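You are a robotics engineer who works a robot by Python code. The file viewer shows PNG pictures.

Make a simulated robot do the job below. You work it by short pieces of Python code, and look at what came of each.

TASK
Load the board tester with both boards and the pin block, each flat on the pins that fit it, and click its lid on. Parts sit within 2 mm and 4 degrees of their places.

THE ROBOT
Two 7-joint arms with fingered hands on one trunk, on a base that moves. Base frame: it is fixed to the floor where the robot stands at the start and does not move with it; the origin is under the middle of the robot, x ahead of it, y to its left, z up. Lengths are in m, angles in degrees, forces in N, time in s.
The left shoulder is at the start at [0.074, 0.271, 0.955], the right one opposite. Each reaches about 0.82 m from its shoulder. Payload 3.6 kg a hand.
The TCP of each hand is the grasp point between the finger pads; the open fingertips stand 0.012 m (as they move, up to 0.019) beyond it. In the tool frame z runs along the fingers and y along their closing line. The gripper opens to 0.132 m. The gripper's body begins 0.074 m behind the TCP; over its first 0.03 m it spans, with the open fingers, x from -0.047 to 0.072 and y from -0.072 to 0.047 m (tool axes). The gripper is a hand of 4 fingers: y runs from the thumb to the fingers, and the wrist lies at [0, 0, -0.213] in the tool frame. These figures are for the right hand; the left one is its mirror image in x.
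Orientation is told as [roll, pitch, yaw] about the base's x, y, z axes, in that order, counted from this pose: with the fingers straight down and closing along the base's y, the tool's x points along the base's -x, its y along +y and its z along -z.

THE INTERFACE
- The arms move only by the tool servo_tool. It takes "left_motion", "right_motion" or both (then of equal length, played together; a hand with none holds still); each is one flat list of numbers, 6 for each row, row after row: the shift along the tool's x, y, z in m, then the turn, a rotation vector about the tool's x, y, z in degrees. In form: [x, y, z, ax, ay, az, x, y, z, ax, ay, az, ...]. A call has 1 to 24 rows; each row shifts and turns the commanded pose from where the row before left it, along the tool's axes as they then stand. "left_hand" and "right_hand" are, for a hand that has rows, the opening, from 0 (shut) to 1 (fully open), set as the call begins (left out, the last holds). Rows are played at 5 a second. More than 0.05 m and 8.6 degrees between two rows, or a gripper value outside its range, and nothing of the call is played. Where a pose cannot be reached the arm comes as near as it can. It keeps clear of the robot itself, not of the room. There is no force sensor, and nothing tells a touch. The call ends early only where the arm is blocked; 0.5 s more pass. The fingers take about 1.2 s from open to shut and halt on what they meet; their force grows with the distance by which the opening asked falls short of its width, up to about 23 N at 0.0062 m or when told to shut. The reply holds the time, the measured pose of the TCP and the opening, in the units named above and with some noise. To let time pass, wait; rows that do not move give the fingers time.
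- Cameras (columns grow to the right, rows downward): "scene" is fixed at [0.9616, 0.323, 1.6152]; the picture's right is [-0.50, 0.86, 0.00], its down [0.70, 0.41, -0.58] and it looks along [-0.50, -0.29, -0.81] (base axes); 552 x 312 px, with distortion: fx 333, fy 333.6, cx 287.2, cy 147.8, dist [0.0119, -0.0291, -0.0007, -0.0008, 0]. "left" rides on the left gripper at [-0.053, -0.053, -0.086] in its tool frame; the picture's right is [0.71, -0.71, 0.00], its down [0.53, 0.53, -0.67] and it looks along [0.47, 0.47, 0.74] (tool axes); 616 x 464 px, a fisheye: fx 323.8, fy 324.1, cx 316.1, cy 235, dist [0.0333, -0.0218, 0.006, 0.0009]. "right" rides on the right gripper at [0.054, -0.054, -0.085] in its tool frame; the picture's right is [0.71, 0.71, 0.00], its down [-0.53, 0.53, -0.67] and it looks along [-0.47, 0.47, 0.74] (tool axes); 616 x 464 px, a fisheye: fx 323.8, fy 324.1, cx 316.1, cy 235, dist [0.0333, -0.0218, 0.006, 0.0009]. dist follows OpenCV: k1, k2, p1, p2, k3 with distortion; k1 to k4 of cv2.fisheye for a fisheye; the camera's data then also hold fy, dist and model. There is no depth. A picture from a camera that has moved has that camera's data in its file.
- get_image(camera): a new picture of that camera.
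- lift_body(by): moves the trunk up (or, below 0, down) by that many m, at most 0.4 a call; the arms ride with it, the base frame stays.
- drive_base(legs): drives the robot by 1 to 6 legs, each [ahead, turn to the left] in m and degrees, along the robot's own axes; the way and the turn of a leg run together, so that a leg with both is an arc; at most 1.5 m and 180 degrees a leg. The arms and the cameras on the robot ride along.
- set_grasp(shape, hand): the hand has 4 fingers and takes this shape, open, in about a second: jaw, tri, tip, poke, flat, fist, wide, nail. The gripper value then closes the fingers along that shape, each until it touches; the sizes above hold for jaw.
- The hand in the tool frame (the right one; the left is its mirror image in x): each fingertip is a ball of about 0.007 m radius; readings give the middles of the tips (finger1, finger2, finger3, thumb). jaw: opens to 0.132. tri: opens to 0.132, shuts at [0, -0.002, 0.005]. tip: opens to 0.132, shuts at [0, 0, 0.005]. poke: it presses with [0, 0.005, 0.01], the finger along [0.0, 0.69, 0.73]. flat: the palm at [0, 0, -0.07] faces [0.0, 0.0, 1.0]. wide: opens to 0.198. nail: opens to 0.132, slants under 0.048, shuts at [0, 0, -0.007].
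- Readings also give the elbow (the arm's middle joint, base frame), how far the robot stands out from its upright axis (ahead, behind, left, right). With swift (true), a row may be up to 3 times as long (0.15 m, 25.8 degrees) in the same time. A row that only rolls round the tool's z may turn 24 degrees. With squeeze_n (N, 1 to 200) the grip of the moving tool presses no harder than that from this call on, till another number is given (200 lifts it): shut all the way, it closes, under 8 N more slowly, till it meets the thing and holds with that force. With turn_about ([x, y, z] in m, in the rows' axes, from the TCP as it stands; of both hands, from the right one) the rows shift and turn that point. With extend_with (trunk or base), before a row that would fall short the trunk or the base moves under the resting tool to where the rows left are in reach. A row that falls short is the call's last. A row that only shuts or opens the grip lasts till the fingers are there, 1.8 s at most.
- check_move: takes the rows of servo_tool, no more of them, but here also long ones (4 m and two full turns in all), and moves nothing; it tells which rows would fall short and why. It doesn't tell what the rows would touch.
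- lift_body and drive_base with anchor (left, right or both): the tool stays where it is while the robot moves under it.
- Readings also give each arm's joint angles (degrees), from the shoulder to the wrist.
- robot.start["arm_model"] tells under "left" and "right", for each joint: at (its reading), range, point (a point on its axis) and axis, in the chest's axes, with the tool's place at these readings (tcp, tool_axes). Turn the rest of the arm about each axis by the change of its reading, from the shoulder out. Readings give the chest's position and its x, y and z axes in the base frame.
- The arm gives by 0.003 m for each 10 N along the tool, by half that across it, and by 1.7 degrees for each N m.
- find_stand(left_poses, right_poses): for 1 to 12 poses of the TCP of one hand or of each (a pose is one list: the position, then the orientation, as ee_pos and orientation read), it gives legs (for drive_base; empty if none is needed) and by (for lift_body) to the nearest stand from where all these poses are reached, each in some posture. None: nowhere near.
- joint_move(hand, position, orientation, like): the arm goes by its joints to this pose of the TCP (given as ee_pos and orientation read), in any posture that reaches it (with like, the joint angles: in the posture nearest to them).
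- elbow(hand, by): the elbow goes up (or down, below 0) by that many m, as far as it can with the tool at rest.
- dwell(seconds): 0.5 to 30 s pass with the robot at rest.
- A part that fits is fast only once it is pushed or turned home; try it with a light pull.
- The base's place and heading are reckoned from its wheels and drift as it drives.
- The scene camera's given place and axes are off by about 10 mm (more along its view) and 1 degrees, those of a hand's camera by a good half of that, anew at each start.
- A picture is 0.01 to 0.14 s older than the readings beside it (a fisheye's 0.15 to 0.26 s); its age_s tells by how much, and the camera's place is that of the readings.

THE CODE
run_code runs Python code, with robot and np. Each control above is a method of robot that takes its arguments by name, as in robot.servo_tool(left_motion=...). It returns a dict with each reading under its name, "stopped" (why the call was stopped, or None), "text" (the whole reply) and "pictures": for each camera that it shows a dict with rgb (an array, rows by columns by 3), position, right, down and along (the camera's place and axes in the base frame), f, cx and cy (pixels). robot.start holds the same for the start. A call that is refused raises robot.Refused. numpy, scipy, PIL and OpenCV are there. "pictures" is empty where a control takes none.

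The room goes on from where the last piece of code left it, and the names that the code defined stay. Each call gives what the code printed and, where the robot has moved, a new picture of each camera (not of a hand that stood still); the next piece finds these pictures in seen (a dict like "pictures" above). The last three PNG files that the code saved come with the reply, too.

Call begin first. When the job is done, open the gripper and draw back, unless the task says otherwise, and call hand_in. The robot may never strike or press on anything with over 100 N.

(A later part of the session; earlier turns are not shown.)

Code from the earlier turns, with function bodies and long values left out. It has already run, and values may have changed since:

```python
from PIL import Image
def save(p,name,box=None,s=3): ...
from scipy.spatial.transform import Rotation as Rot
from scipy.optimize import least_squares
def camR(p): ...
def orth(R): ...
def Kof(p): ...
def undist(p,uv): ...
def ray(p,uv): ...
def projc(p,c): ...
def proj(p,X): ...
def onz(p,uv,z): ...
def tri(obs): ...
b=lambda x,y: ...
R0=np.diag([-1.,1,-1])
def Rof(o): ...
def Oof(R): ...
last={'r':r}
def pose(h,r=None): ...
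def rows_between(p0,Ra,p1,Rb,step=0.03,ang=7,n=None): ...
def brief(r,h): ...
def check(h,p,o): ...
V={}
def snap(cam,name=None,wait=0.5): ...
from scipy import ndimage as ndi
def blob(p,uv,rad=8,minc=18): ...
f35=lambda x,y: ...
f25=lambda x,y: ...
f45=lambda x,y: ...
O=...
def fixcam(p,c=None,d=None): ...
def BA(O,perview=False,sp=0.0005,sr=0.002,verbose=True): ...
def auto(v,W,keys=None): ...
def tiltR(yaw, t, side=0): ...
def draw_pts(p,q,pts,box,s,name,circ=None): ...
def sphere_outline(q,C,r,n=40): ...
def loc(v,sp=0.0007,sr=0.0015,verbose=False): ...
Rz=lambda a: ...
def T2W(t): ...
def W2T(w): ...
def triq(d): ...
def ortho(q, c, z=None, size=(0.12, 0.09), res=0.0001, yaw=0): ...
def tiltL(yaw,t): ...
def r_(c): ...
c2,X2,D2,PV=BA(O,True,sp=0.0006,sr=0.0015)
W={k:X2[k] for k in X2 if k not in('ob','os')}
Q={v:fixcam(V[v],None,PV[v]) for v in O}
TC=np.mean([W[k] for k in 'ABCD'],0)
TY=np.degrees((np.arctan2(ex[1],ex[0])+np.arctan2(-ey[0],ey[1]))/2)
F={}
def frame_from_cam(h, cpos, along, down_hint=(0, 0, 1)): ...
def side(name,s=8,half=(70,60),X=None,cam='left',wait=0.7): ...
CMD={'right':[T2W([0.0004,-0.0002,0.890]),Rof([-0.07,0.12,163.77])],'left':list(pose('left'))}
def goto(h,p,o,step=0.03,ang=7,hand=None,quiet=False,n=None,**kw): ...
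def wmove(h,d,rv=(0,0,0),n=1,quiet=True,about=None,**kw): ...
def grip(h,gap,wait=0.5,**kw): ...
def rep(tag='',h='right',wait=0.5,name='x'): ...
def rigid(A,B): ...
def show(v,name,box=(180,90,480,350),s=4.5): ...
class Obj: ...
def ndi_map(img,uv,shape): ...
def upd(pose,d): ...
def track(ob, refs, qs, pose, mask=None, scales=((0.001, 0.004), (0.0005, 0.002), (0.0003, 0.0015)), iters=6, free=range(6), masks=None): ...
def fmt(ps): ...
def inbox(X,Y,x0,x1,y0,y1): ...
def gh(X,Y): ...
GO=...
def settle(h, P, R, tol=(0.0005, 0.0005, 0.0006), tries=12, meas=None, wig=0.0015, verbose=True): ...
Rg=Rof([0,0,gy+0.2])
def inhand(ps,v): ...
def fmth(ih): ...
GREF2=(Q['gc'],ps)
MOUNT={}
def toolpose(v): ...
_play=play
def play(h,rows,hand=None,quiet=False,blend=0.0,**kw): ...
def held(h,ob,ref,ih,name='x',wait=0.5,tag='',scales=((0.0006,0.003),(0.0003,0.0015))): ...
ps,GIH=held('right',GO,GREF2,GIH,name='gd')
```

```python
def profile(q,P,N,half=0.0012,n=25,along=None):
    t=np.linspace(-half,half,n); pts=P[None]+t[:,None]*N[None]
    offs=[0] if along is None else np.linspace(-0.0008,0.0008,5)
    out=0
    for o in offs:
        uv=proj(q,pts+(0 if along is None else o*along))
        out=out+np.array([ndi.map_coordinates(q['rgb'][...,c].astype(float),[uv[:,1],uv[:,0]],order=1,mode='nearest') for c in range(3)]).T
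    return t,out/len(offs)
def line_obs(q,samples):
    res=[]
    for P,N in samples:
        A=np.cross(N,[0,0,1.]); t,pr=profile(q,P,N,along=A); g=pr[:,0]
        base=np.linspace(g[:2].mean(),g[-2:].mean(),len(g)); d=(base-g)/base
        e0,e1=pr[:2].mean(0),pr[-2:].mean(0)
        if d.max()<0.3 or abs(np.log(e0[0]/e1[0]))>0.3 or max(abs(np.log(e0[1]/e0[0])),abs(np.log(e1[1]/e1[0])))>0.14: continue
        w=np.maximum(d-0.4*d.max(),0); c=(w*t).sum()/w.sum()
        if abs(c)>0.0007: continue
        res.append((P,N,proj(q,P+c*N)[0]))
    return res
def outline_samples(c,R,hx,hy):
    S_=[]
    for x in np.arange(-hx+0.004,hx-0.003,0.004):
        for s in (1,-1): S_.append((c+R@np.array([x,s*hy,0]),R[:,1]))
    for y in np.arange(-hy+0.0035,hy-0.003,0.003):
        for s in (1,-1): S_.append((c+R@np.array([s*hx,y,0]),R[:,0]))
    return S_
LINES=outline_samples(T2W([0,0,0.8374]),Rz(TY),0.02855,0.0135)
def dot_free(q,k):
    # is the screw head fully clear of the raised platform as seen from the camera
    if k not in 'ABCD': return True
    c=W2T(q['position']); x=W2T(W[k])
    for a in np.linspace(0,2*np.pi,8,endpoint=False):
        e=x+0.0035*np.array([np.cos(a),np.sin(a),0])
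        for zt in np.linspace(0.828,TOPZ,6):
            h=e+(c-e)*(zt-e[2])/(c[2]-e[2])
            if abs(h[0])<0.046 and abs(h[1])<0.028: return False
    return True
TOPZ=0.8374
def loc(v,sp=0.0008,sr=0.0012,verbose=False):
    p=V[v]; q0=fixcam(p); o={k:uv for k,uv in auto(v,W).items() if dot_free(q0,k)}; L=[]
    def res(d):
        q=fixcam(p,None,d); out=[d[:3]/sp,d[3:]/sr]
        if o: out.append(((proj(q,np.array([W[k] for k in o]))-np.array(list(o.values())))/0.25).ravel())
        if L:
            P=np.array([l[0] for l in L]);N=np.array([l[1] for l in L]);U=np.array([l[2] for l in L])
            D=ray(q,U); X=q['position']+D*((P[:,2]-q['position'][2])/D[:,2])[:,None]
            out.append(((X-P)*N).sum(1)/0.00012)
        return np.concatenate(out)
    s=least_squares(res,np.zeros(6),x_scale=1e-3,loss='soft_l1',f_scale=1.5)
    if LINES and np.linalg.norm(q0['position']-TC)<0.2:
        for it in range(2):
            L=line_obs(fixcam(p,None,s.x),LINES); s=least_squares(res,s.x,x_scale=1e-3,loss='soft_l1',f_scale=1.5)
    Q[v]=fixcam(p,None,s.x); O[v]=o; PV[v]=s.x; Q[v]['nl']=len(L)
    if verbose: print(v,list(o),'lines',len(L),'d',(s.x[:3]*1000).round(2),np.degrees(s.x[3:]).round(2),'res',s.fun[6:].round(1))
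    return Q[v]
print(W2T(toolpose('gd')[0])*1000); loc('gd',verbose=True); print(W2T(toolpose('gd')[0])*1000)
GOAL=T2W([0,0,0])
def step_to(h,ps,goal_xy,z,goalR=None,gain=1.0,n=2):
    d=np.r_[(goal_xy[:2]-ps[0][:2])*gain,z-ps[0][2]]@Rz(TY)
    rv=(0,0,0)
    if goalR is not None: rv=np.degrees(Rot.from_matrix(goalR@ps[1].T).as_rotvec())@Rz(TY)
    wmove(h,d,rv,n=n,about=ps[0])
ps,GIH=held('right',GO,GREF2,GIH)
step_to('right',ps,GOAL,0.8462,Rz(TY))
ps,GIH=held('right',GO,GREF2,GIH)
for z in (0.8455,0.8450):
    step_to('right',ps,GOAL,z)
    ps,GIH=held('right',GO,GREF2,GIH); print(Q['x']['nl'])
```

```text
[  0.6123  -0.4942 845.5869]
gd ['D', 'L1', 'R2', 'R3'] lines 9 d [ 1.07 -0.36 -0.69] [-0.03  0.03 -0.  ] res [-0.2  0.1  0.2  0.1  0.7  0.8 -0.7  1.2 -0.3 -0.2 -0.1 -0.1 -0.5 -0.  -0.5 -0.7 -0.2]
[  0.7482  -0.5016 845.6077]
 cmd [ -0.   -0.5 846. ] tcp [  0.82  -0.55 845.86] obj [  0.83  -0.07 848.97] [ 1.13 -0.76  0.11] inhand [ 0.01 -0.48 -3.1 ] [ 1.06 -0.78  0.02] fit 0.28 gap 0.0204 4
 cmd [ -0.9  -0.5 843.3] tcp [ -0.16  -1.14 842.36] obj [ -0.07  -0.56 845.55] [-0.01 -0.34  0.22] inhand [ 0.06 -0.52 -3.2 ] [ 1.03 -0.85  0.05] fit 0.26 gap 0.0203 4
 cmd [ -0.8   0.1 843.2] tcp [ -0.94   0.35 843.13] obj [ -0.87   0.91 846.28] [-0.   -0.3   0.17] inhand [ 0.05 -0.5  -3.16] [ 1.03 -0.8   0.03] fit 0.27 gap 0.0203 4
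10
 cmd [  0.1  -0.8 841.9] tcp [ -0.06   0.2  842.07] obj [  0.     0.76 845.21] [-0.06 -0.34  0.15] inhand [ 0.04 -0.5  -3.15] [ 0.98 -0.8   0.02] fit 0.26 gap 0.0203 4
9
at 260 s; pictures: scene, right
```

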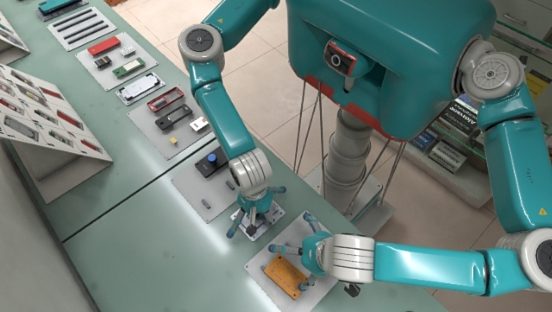

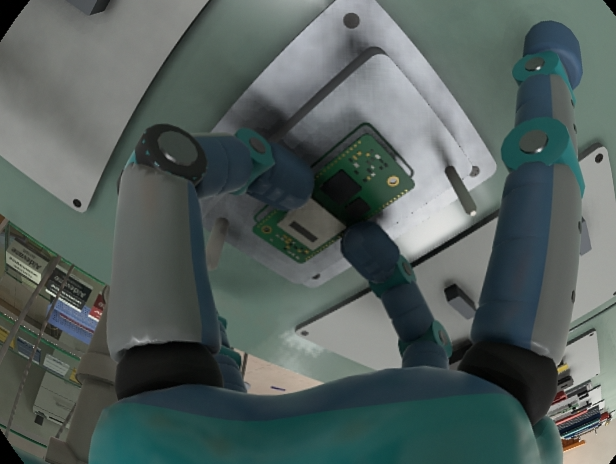

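```python
def align(h,ob,ref,ih,goal,z,tol=0.00028,ztol=0.0005,tries=14,gain=0.6,ps=None):
    for i in range(tries):
        if ps is None or i>0: ps,ih=held(h,ob,ref,ih,tag=i)
        e=ps[0]-np.r_[goal[:2],z]
        if np.hypot(*e[:2])<tol and abs(e[2])<ztol: return ps,ih,True
        if i<tries-1: wmove(h,-gain*e@Rz(TY),n=1)
    return ps,ih,False
ps,GIH,ok=align('right',GO,GREF2,GIH,GOAL,0.8447,ps=ps); print(ok)
show('x','a.png')
```

```text
1 cmd [  0.1  -1.3 841.6] tcp [  0.06  -0.69 841.04] obj [  0.16  -0.1  844.25] [ 0.02 -0.31  0.19] inhand [ 0.08 -0.54 -3.22] [ 1.05 -0.85  0.06] fit 0.26 gap 0.0203 3
True
at 261 s; pictures: scene, a.png
```

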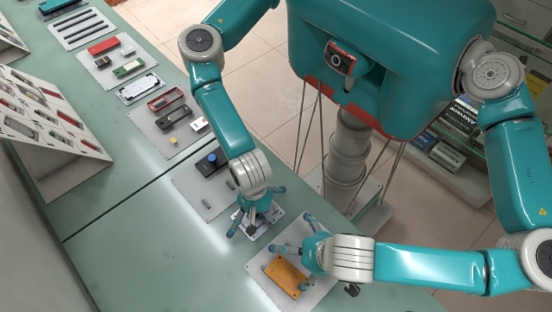

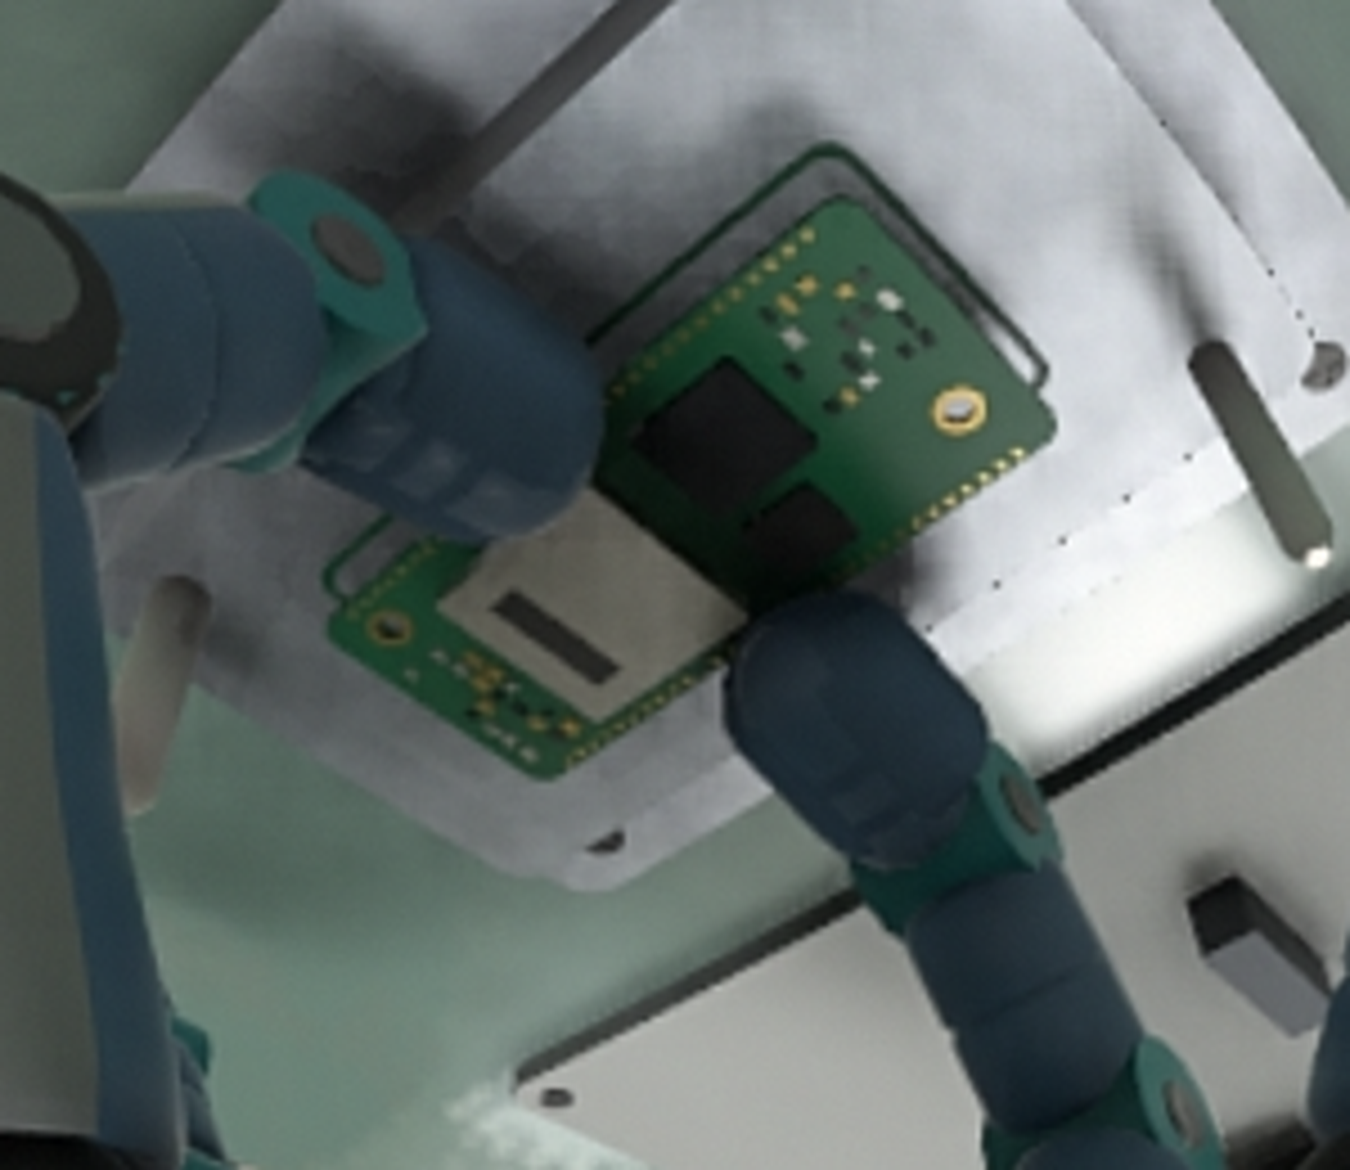

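```python
for i in range(3):
    wmove('right',[0,0.0002 if i==0 else 0,-0.0011],n=1)
    ps,GIH=held('right',GO,GREF2,GIH)
    if np.hypot(*(ps[0]-GOAL)[:2])>0.0007 or GIH[0][2]<-0.0038: break
show('x','a.png')
```

```text
cmd [  0.1  -1.1 840.5] tcp [ -0.    -0.65 841.08] obj [  0.08  -0.07 844.25] [-0.01 -0.29  0.17] inhand [ 0.06 -0.52 -3.18] [ 1.01 -0.82  0.03] fit 0.26 gap 0.0203 4
 cmd [  0.1  -1.1 839.4] tcp [  0.07  -1.3  840.2 ] obj [  0.17  -0.71 843.39] [-0.04 -0.38  0.17] inhand [ 0.07 -0.53 -3.2 ] [ 0.98 -0.85  0.05] fit 0.27 gap 0.0203 4
at 263 s; pictures: scene, a.png
```

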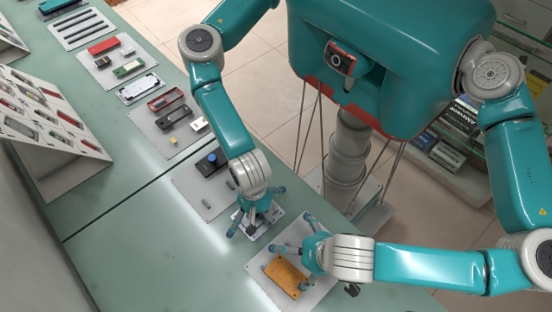

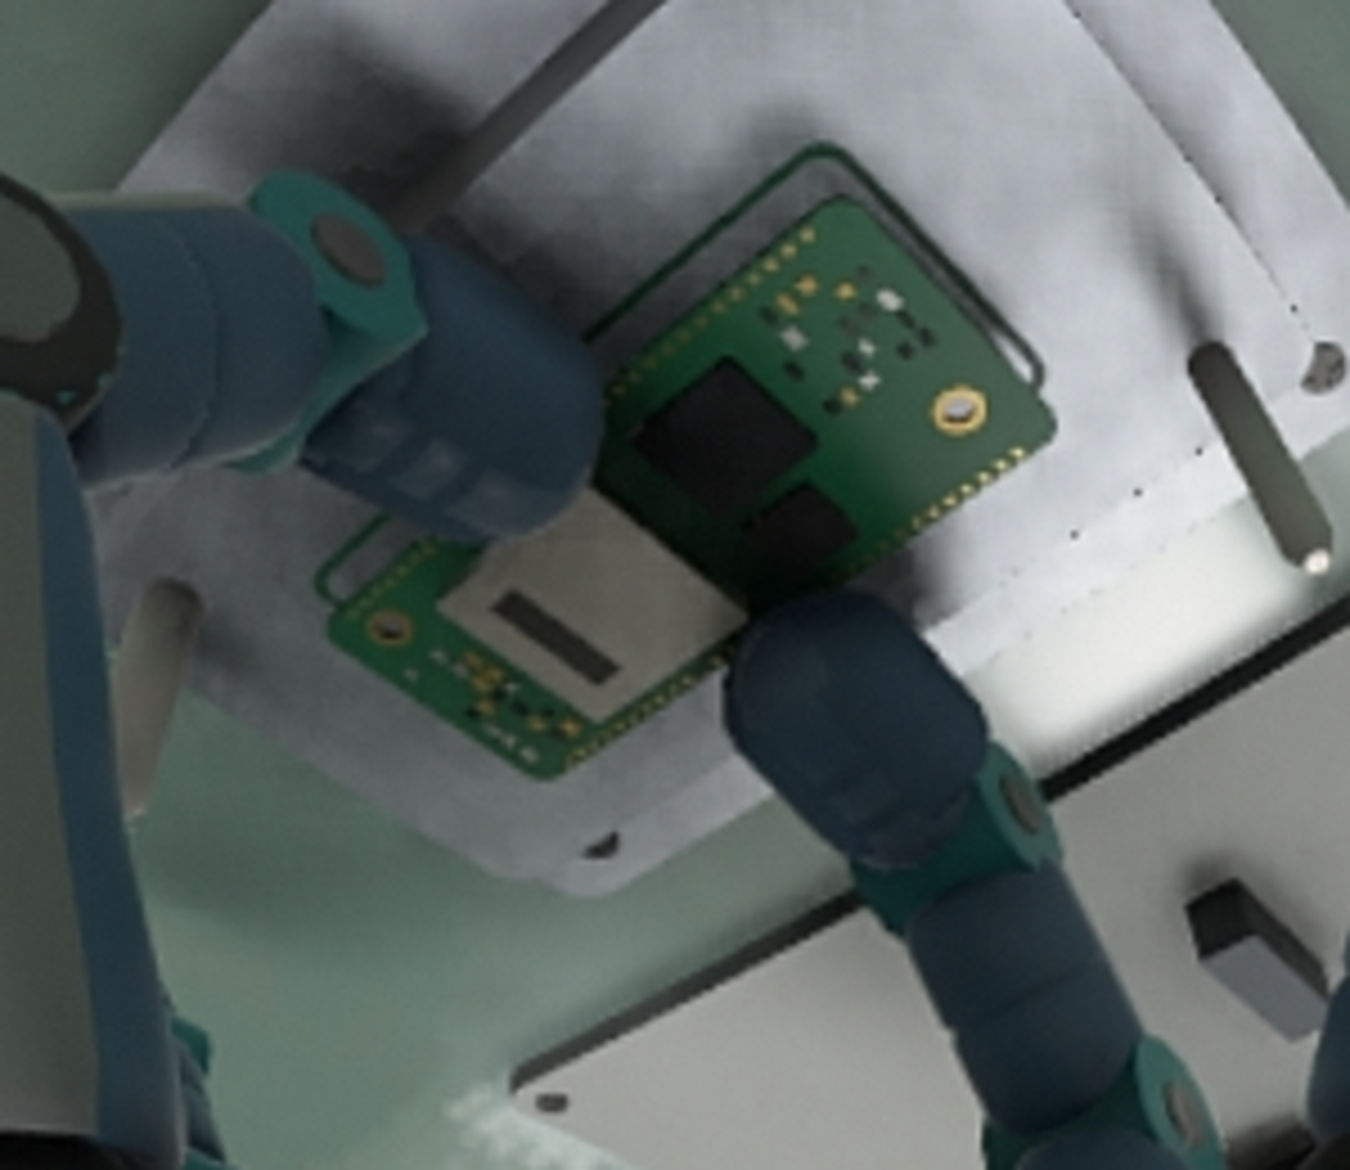

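```python
wmove('right',[0,0.0006,-0.0004],n=1)
ps,GIH=held('right',GO,GREF2,GIH)
for i in range(3):
    e=(ps[0]-GOAL)@Rz(TY)
    if GIH[0][2]<-0.0040 or ps[0][2]<0.8412: break
    wmove('right',[-0.5*e[0],-0.5*e[1],-0.0009 if np.hypot(*e[:2])<0.0005 else -0.0002],n=1)
    ps,GIH=held('right',GO,GREF2,GIH)
show('x','a.png')
```

```text
cmd [  0.1  -0.5 839. ] tcp [  0.19  -0.6  839.22] obj [  0.26  -0.03 842.38] [-0.06 -0.3   0.15] inhand [ 0.05 -0.51 -3.16] [ 0.99 -0.81  0.02] fit 0.27 gap 0.0203 4
 cmd [ -0.1  -0.5 838.1] tcp [ -0.41  -0.58 838.24] obj [ -0.34  -0.02 841.38] [-0.04 -0.31  0.12] inhand [ 0.05 -0.5  -3.15] [ 0.97 -0.81 -0.01] fit 0.27 gap 0.0203 4
 cmd [  0.1  -0.5 837.2] tcp [  0.32  -0.54 837.34] obj [  0.45   0.08 840.58] [ 0.12 -0.42  0.16] inhand [ 0.1  -0.56 -3.26] [ 1.12 -0.92  0.04] fit 0.28 gap 0.0203 4
at 266 s; pictures: scene, a.png
```

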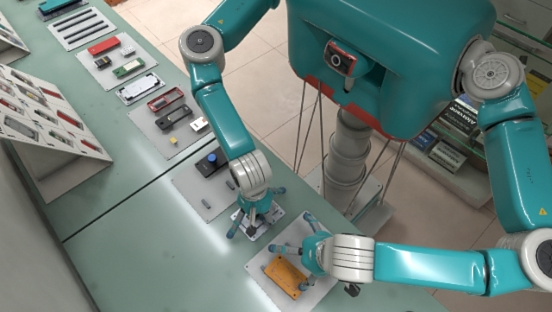

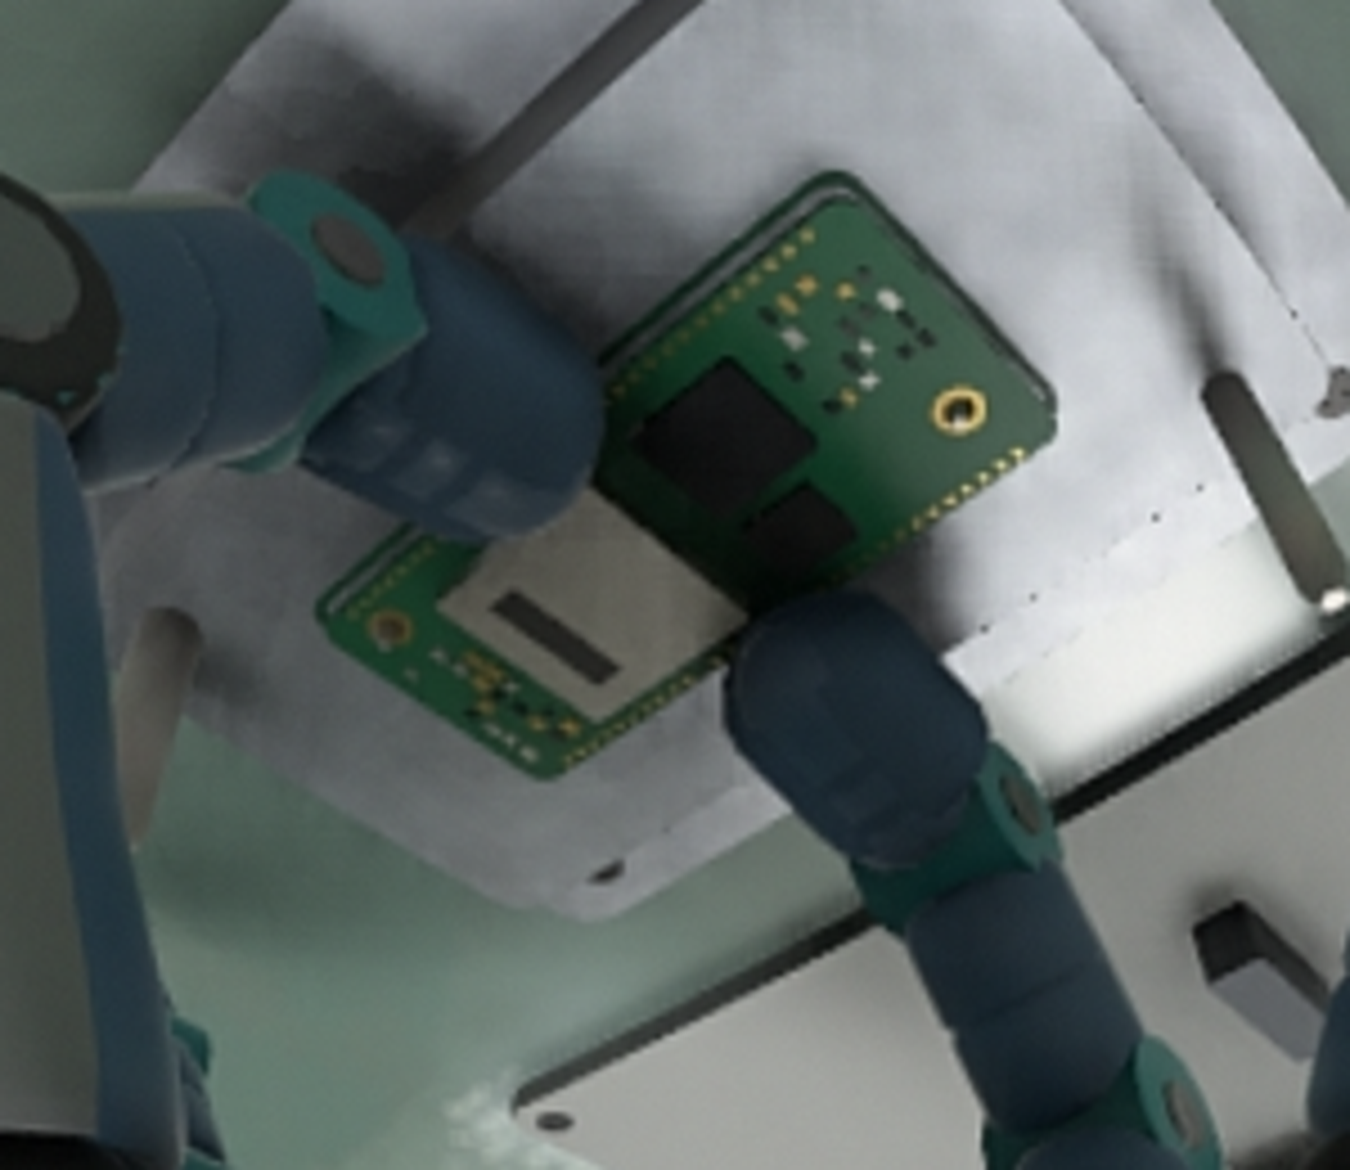

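```python
wmove('right',[-0.0002,0,-0.0009],n=1)
ps,GIH=held('right',GO,GREF2,GIH)
grip('right',0.037)
ps,GIH=held('right',GO,GREF2,GIH)
wmove('right',[0,0,0.012],n=4)
snap('right','ge'); loc('ge',verbose=True); ps,e=track(GO,[GREF2],[Q['ge']],ps); print(fmt(ps),e)
show('ge','a.png')
side('b.png',8,(60,45))
```

```text
cmd [ -0.1  -0.5 836.3] tcp [ -0.15  -0.16 836.57] obj [ -0.08   0.29 839.69] [ 0.26 -0.47  0.14] inhand [ 0.04 -0.39 -3.13] [ 1.26 -0.94  0.01] fit 0.30 gap 0.0203 4
gap 0.0365 [[0.0959, 0.0006, -0.0093], [0.0, 0.0252, -0.0061], [-0.096, 0.0002, -0.0085], [0.0002, -0.0256, -0.0069]]
 cmd [ -0.1  -0.5 836.3] tcp [ -0.47  -0.18 836.33] obj [ -0.4   -0.28 838.38] [ 1.01 -0.06  0.01] inhand [ 0.05  0.13 -2.05] [ 2.   -0.58 -0.02] fit 0.30 gap 0.0365 5
ge ['B', 'D', 'L1', 'R2'] lines 0 d [ 0.63 -0.08  0.54] [-0.07  0.02 -0.02] res [-5.5 -9.5  0.4  0.5  1.   0.2  0.5  1.7]
[ -0.15  -0.19 838.21] [1.6  0.12 0.09] 0.318085640668869
at 271 s; pictures: scene, right, a.png, b.png
```

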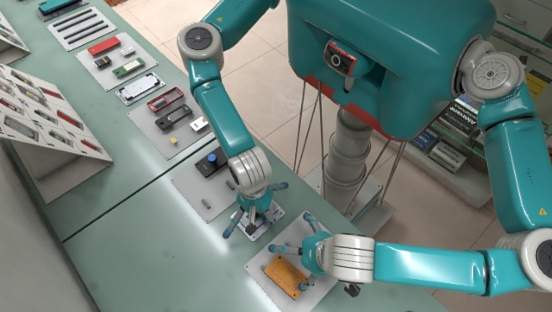

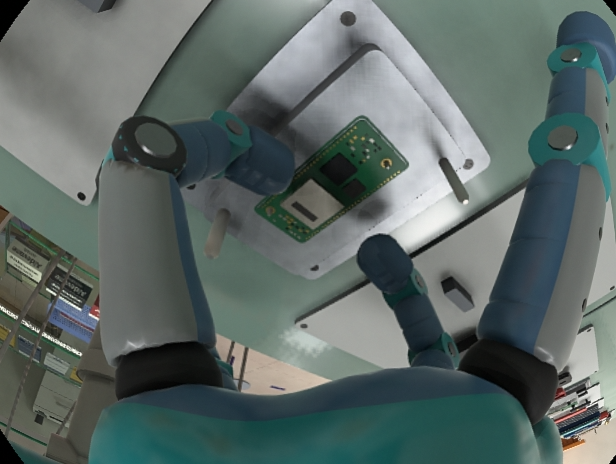

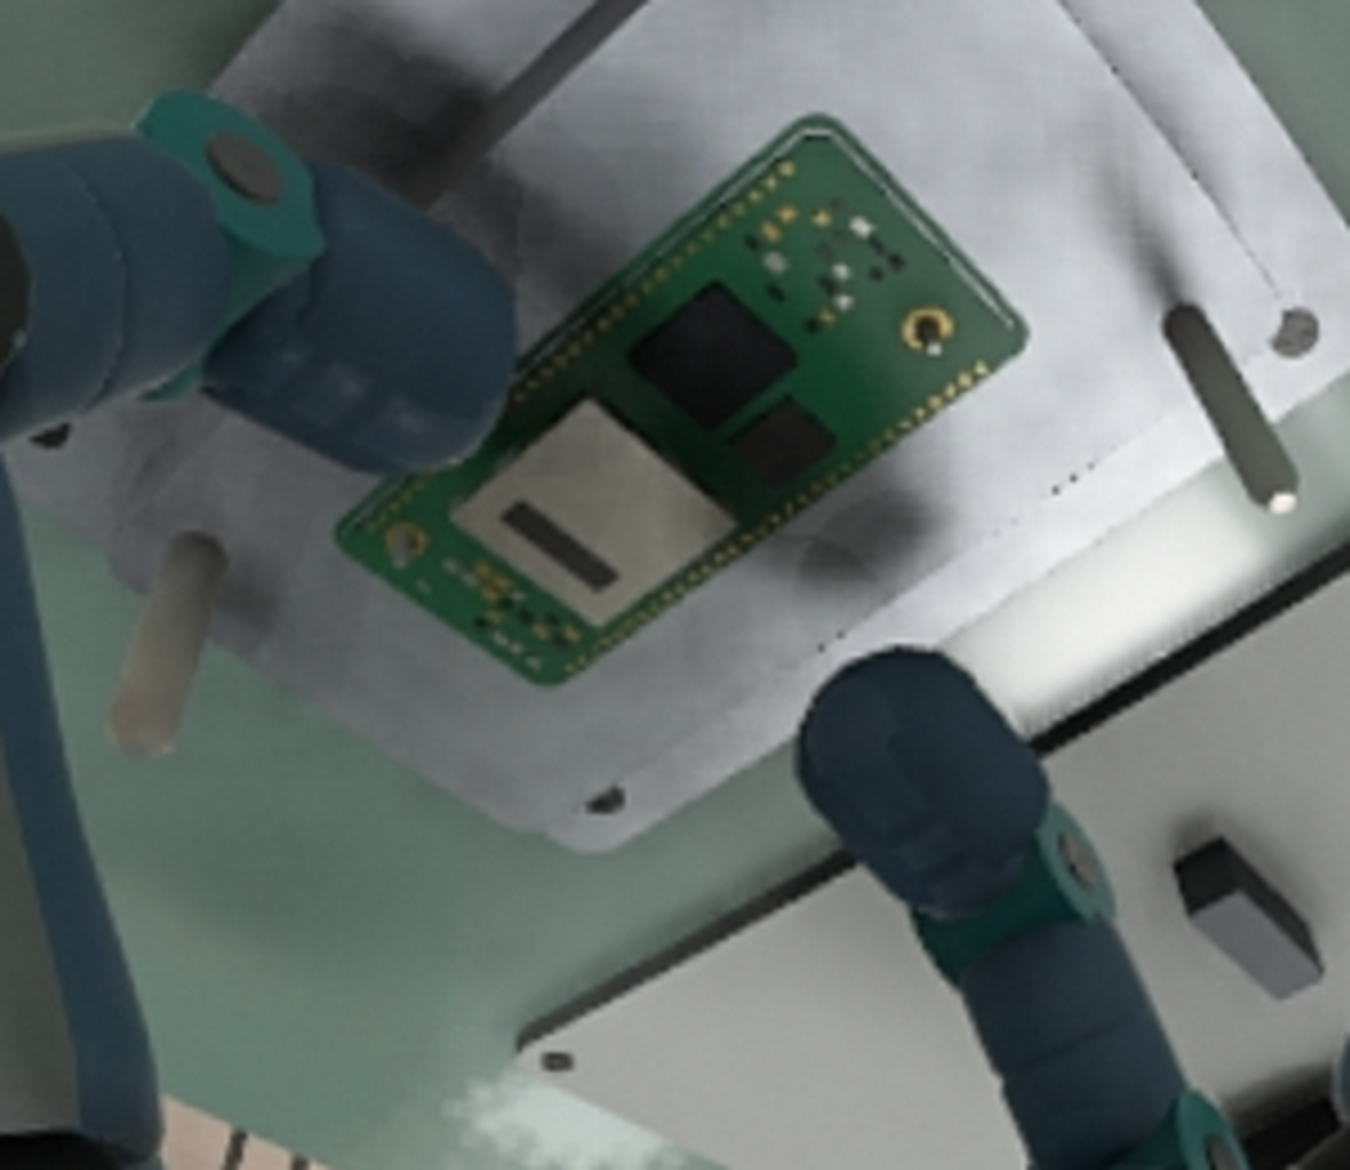

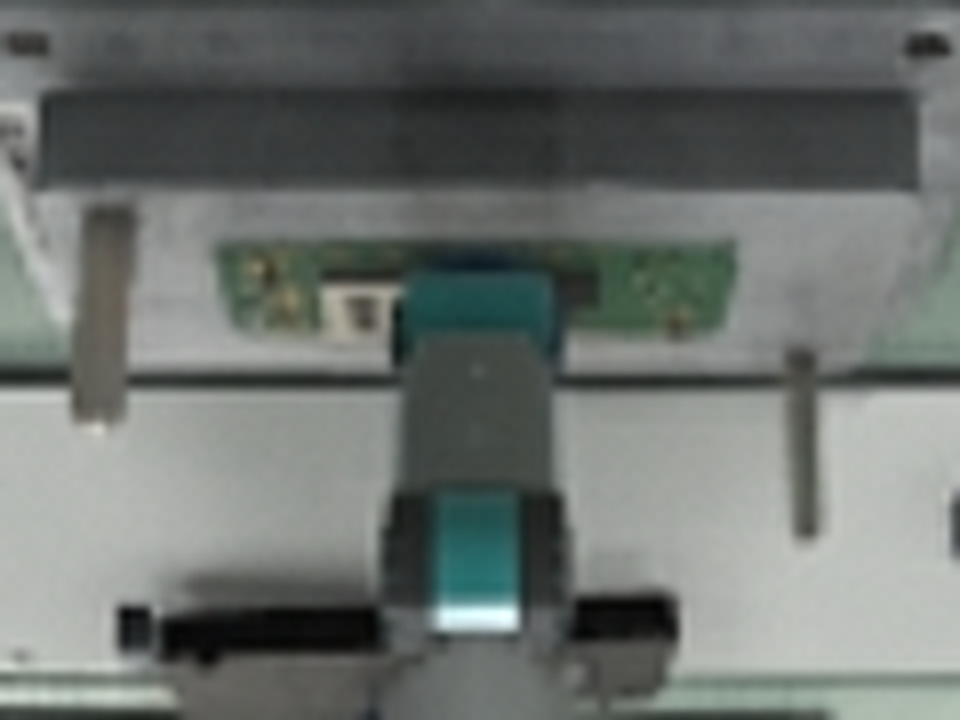

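```python
goto('right',T2W([0,0,0.90]),Rg,step=0.015,quiet=True)
snap('right','gf',0.7); loc('gf')
goto('right',T2W([-0.03,-0.22,0.97]),[0,0,TY+150])
LINES=[]
Om={'o c1':[-0.033,-0.0148,0],'o c2':[-0.033,0.0148,0],'o c3':[0.033,0.0148,0],'o c4':[0.033,-0.0148,0],'ob':[-0.039,0.021,0],'os':[0.039,-0.021,0]}
OP,OR=rigid(list(Om.values()),[F[k] for k in Om]); print(fmt((OP,OR)))
for k in list(Om)+['o pin1','o pin2']: print(k,(OR.T@(F[k]-OP)*1000).round(2))
ims=[ortho(Q[v],OP,None,(0.104,0.066),0.00013,OR) for v in ('o0','o1','o2')]
Image.fromarray(np.hstack(ims)).save('a.png')
for n,d in {'o bottom c':{'b2':f35(700,706),'b1':f35(920,549),'b0':f35(819,80)},'o top c':{'b2':f35(708,730),'b1':f35(922,573),'b0':f35(829,100)}}.items():
    X,e=triq(d); print(n,W2T(X),(OR.T@(X-OP)*1000).round(2),e)
Image.fromarray(np.hstack([ortho(Q['gf'],T2W([0,0,0.8374]),None,(0.104,0.066),0.00013,TY),ortho(Q['u0'],T2W([0,0,0.8374]),None,(0.104,0.066),0.00013,TY),ortho(Q['t6'],T2W([0,0,0.8374]),None,(0.104,0.066),0.00013,TY)])).save('b.png')
```

```text
right t 275.4 pos [0.5854, -0.1059, 0.9699] ori [0.0, 0.0, 133.7] gap 0.0363 q [86.1, 58.3, -81.7, 115.0, -86.6, 79.6, 14.9] stop None
[ 52.11 163.83 841.03] [-6.42  2.66 96.67]
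o c1 [-32.95 -14.86  -0.01]
o c2 [-32.93  14.74   0.27]
o c3 [33.08 14.79  0.01]
o c4 [ 32.83 -14.87   0.03]
ob [-39.08  21.11  -0.24]
os [ 39.06 -20.9   -0.06]
o pin1 [-27.91 -11.12   4.21]
o pin2 [19.82 10.99  3.64]
o bottom c [0.0221 0.2054 0.8247] [ 45.53  26.37 -11.34] [0.0006, 0.0002, 0.0004]
o top c [0.0201 0.2059 0.8349] [45.71 27.22 -0.96] [0.0005, 0.0006, 0.0006]
at 275 s; pictures: scene, right, a.png, b.png
```

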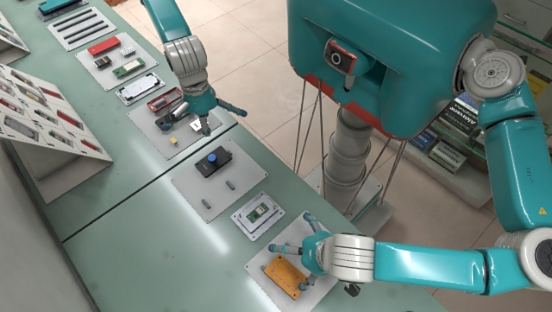

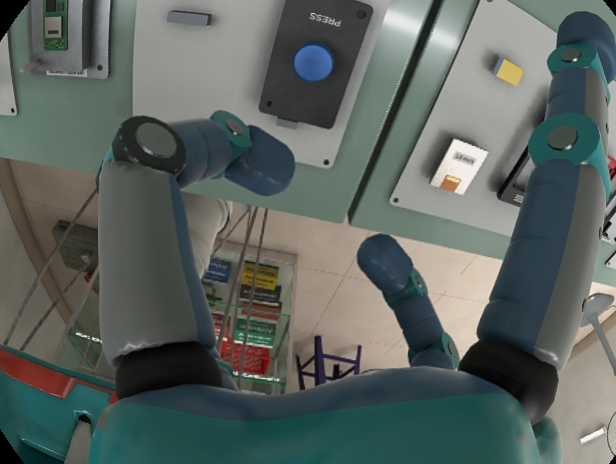

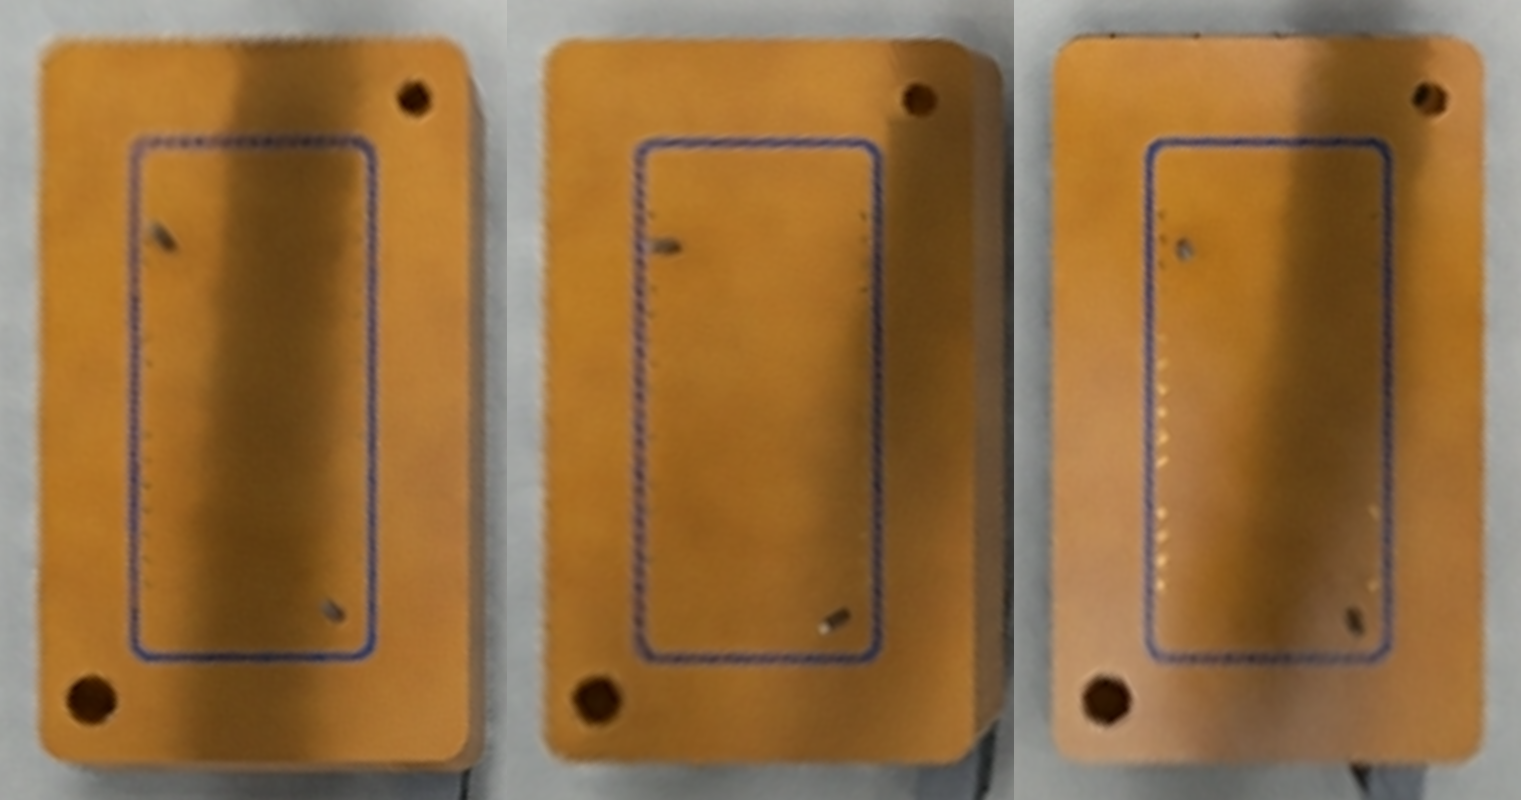

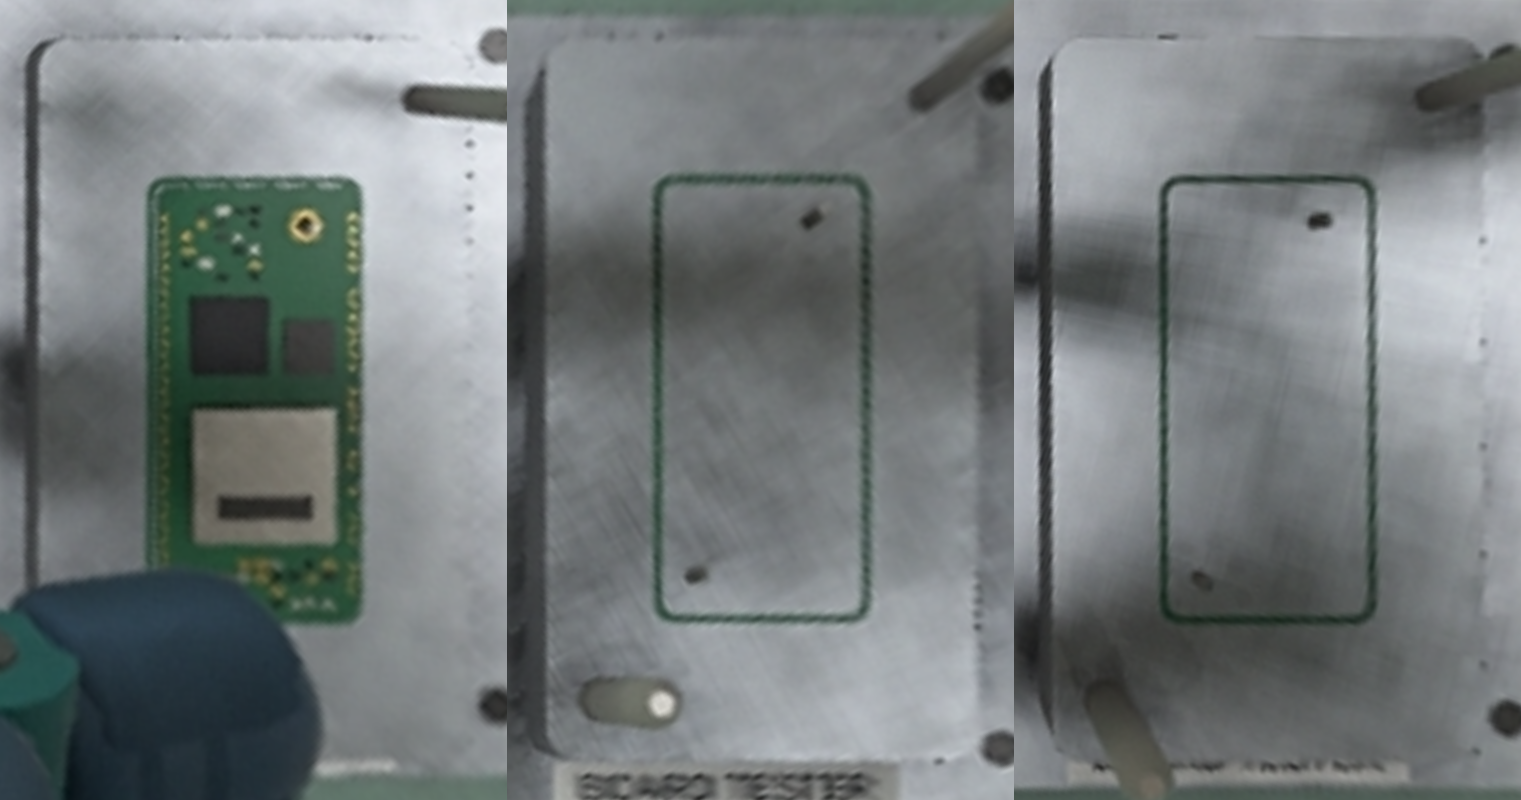

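```python
wmove('left',[0,0,0.04],n=2)
Ro=OR@R0
goto('left',OP+OR[:,2]*0.08,Ro)
r=robot.set_grasp(shape='tip',hand='left'); last['r']=r
grip('left',0.067)
goto('left',OP+OR[:,2]*0.025,Ro,step=0.015)
snap('left','oa',0.7); loc('oa',verbose=True); print(fmt(toolpose('oa')),W2T(CMD['left'][0]))
show('oa','a.png',(130,20,510,350),3.6)
```

```text
left t 277.9 pos [0.7672, 0.2457, 0.9198] ori [-6.3, 2.3, 80.2] gap 0.1318 q [68.1, 49.0, -65.1, 99.1, -104.6, 84.8, 67.7] stop None
gap 0.0668 [[-0.0919, 0.0006, -0.0063], [0.0, 0.0396, 0.0059], [0.0924, 0.0002, -0.0056], [0.0004, -0.04, 0.0055]]
left t 282.7 pos [0.7707, 0.2425, 0.8638] ori [-6.2, 2.4, 80.4] gap 0.0668 q [64.1, 45.5, -68.0, 94.3, -109.4, 79.8, 66.3] stop None
oa ['B', 'D', 'L2', 'R3'] lines 0 d [ 0.2  -0.95  0.23] [-0.02 -0.   -0.05] res [ 0.3 -0.1  0.8 -0.3 -0.2 -0.1 -1.2  0.8]
[ 48.14 164.96 865.03] [-173.67   -2.37  -83.27] [0.0492 0.1646 0.8658]
at 283 s; pictures: scene, left, a.png
```

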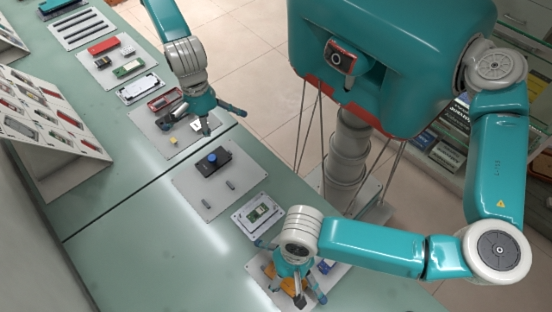

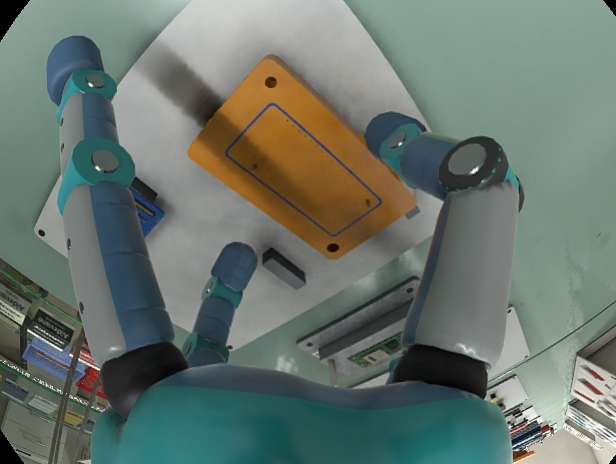

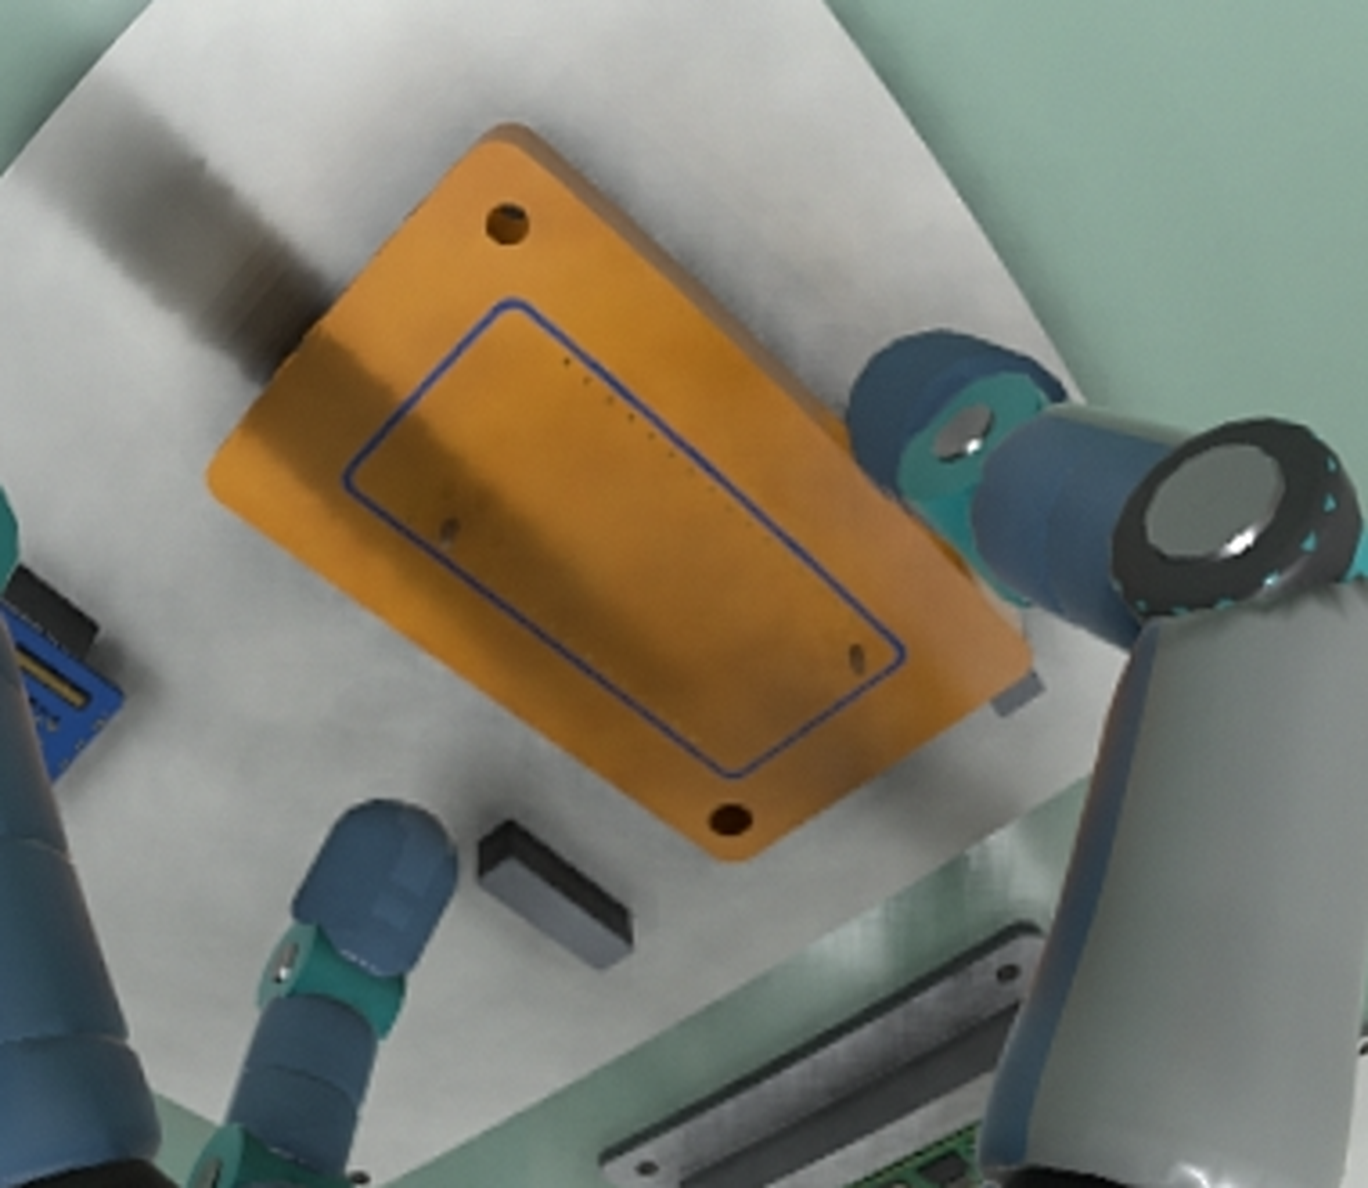

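```python
def fit_edges(q,ps,obs,prior=(0.003,0.05)):
    # obs: (point in object frame, normal in object frame, pixel)
    P=np.array([o[0] for o in obs]);N=np.array([o[1] for o in obs]);D=ray(q,np.array([o[2] for o in obs]))
    def res(d):
        p,R=upd(ps,d); c=R.T@(q['position']-p); Dl=D@R
        X=c+Dl*((P[:,2]-c[2])/Dl[:,2])[:,None]
        return np.r_[((X-P)*N).sum(1)/0.0001,d[:3]/prior[0],d[3:]/prior[1]]
    s=least_squares(res,np.zeros(6),x_scale=1e-3,loss='soft_l1',f_scale=1.0)
    return upd(ps,s.x),float(np.median(np.abs(s.fun[:-6])))*0.1
OS=outline_samples(np.zeros(3),np.eye(3),0.03355,0.0155)
HOLES=[((-0.039,0.021),0.00325),((0.039,-0.021),0.00225)]
def orange_obs(q,ps,half,holes=True):
    p,R=ps; obs=[]
    for P,N in OS:
        t,pr=profile(q,p+R@P,R@N,half,int(half/0.00005)+1,along=R@np.cross(N,[0,0,1.]))
        g=(pr[:,2]-pr[:,0])/(pr[:,2]+pr[:,0]+10); e0,e1=g[:2].mean(),g[-2:].mean()
        d=g-np.linspace(e0,e1,len(g))
        if max(e0,e1)>-0.15 or d.max()<0.2: continue
        w=np.maximum(d-0.5*d.max(),0); c=(w*t).sum()/w.sum()
        obs.append((P,N,proj(q,p+R@(P+c*N))[0]))
    if holes:
      for (hx,hy),rad in HOLES:
        for a in np.linspace(0,2*np.pi,14,endpoint=False):
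            N=np.array([np.cos(a),np.sin(a),0]); P=np.array([hx,hy,0])+rad*N
            t,pr=profile(q,p+R@P,R@N,0.0009,19); g=pr[:,0]; lo,hi=g[:3].mean(),g[-3:].mean()
            if hi<1.5*lo+5: continue
            c=t[-1]-np.clip((g-lo)/(hi-lo),0,1).mean()*(t[-1]-t[0]); 
            obs.append((P,N,proj(q,p+R@(P+c*N))[0]))
    return obs
def orange_pose(q,ps,halves=(0.003,0.0015,0.0012)):
    for i,half in enumerate(halves):
        obs=orange_obs(q,ps,half,holes=(i==len(halves)-1)); ps,e=fit_edges(q,ps,obs)
    return ps,e,len(obs)
for v in ('o0','o1','o2','oa'):
    ps,e,n=orange_pose(Q[v],(OP,OR)); print(v,fmt(ps),e,n)
def heldO(ih,name='x',tag='',wait=0.5,h='left',fn=None):
    snap(h,name,wait); loc(name); P,R=toolpose(name)
    ps,e,n=(fn or orange_pose)(Q[name],(P+R@ih[0],R@ih[1])); ih=inhand(ps,name)
    print(tag,'cmd',(W2T(CMD[h][0])*1000).round(1),'tcp',(W2T(P)*1000).round(2),'obj',fmt(ps),fmth(ih),'fit %.2f'%e,n,'gap',last['r'][h+'_finger_gap'],list(O[name]))
    return ps,ih
def fmth(ih):
    e=Rot.from_matrix(np.diag([1,-1,-1.])@ih[1]).as_euler('xyz',degrees=True)
    return f"inhand {(ih[0]*1000).round(2)} {e.round(2)}"
goto('left',OP+OR[:,2]*0.0025+[0.0005,0,0],Ro,step=0.006)
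snap('left','x'); loc('x'); ps,OIH=heldO(inhand((OP,OR),'x'))
show('x','a.png',(130,20,510,350),3.6)
```

```text
o0 [ 52.09 163.82 841.14] [-7.04  3.1  96.75] 0.020351161550510866 61
o1 [ 51.89 163.67 840.96] [-6.7   2.75 96.65] 0.016793969435850355 58
o2 [ 52.19 163.83 841.19] [-5.62  2.51 96.61] 0.021179269827493324 56
oa [ 52.21 163.61 841.14] [-6.65  2.63 96.65] 0.015510345146262094 71
left t 284.5 pos [0.7733, 0.2398, 0.8424] ori [-6.2, 2.4, 80.4] gap 0.0668 q [62.8, 43.8, -69.0, 91.5, -111.0, 77.7, 65.2] stop None
 cmd [ 52.3 164.  843.5] tcp [ 52.64 164.21 843.6 ] obj [ 52.52 163.42 841.06] [-6.55  2.81 96.59] inhand [0.67 0.49 2.53] [ -0.27   0.46 179.97] fit 0.02 71 gap 0.0668 ['B', 'L2', 'R3', 'R4']
at 286 s; pictures: scene, left, a.png
```

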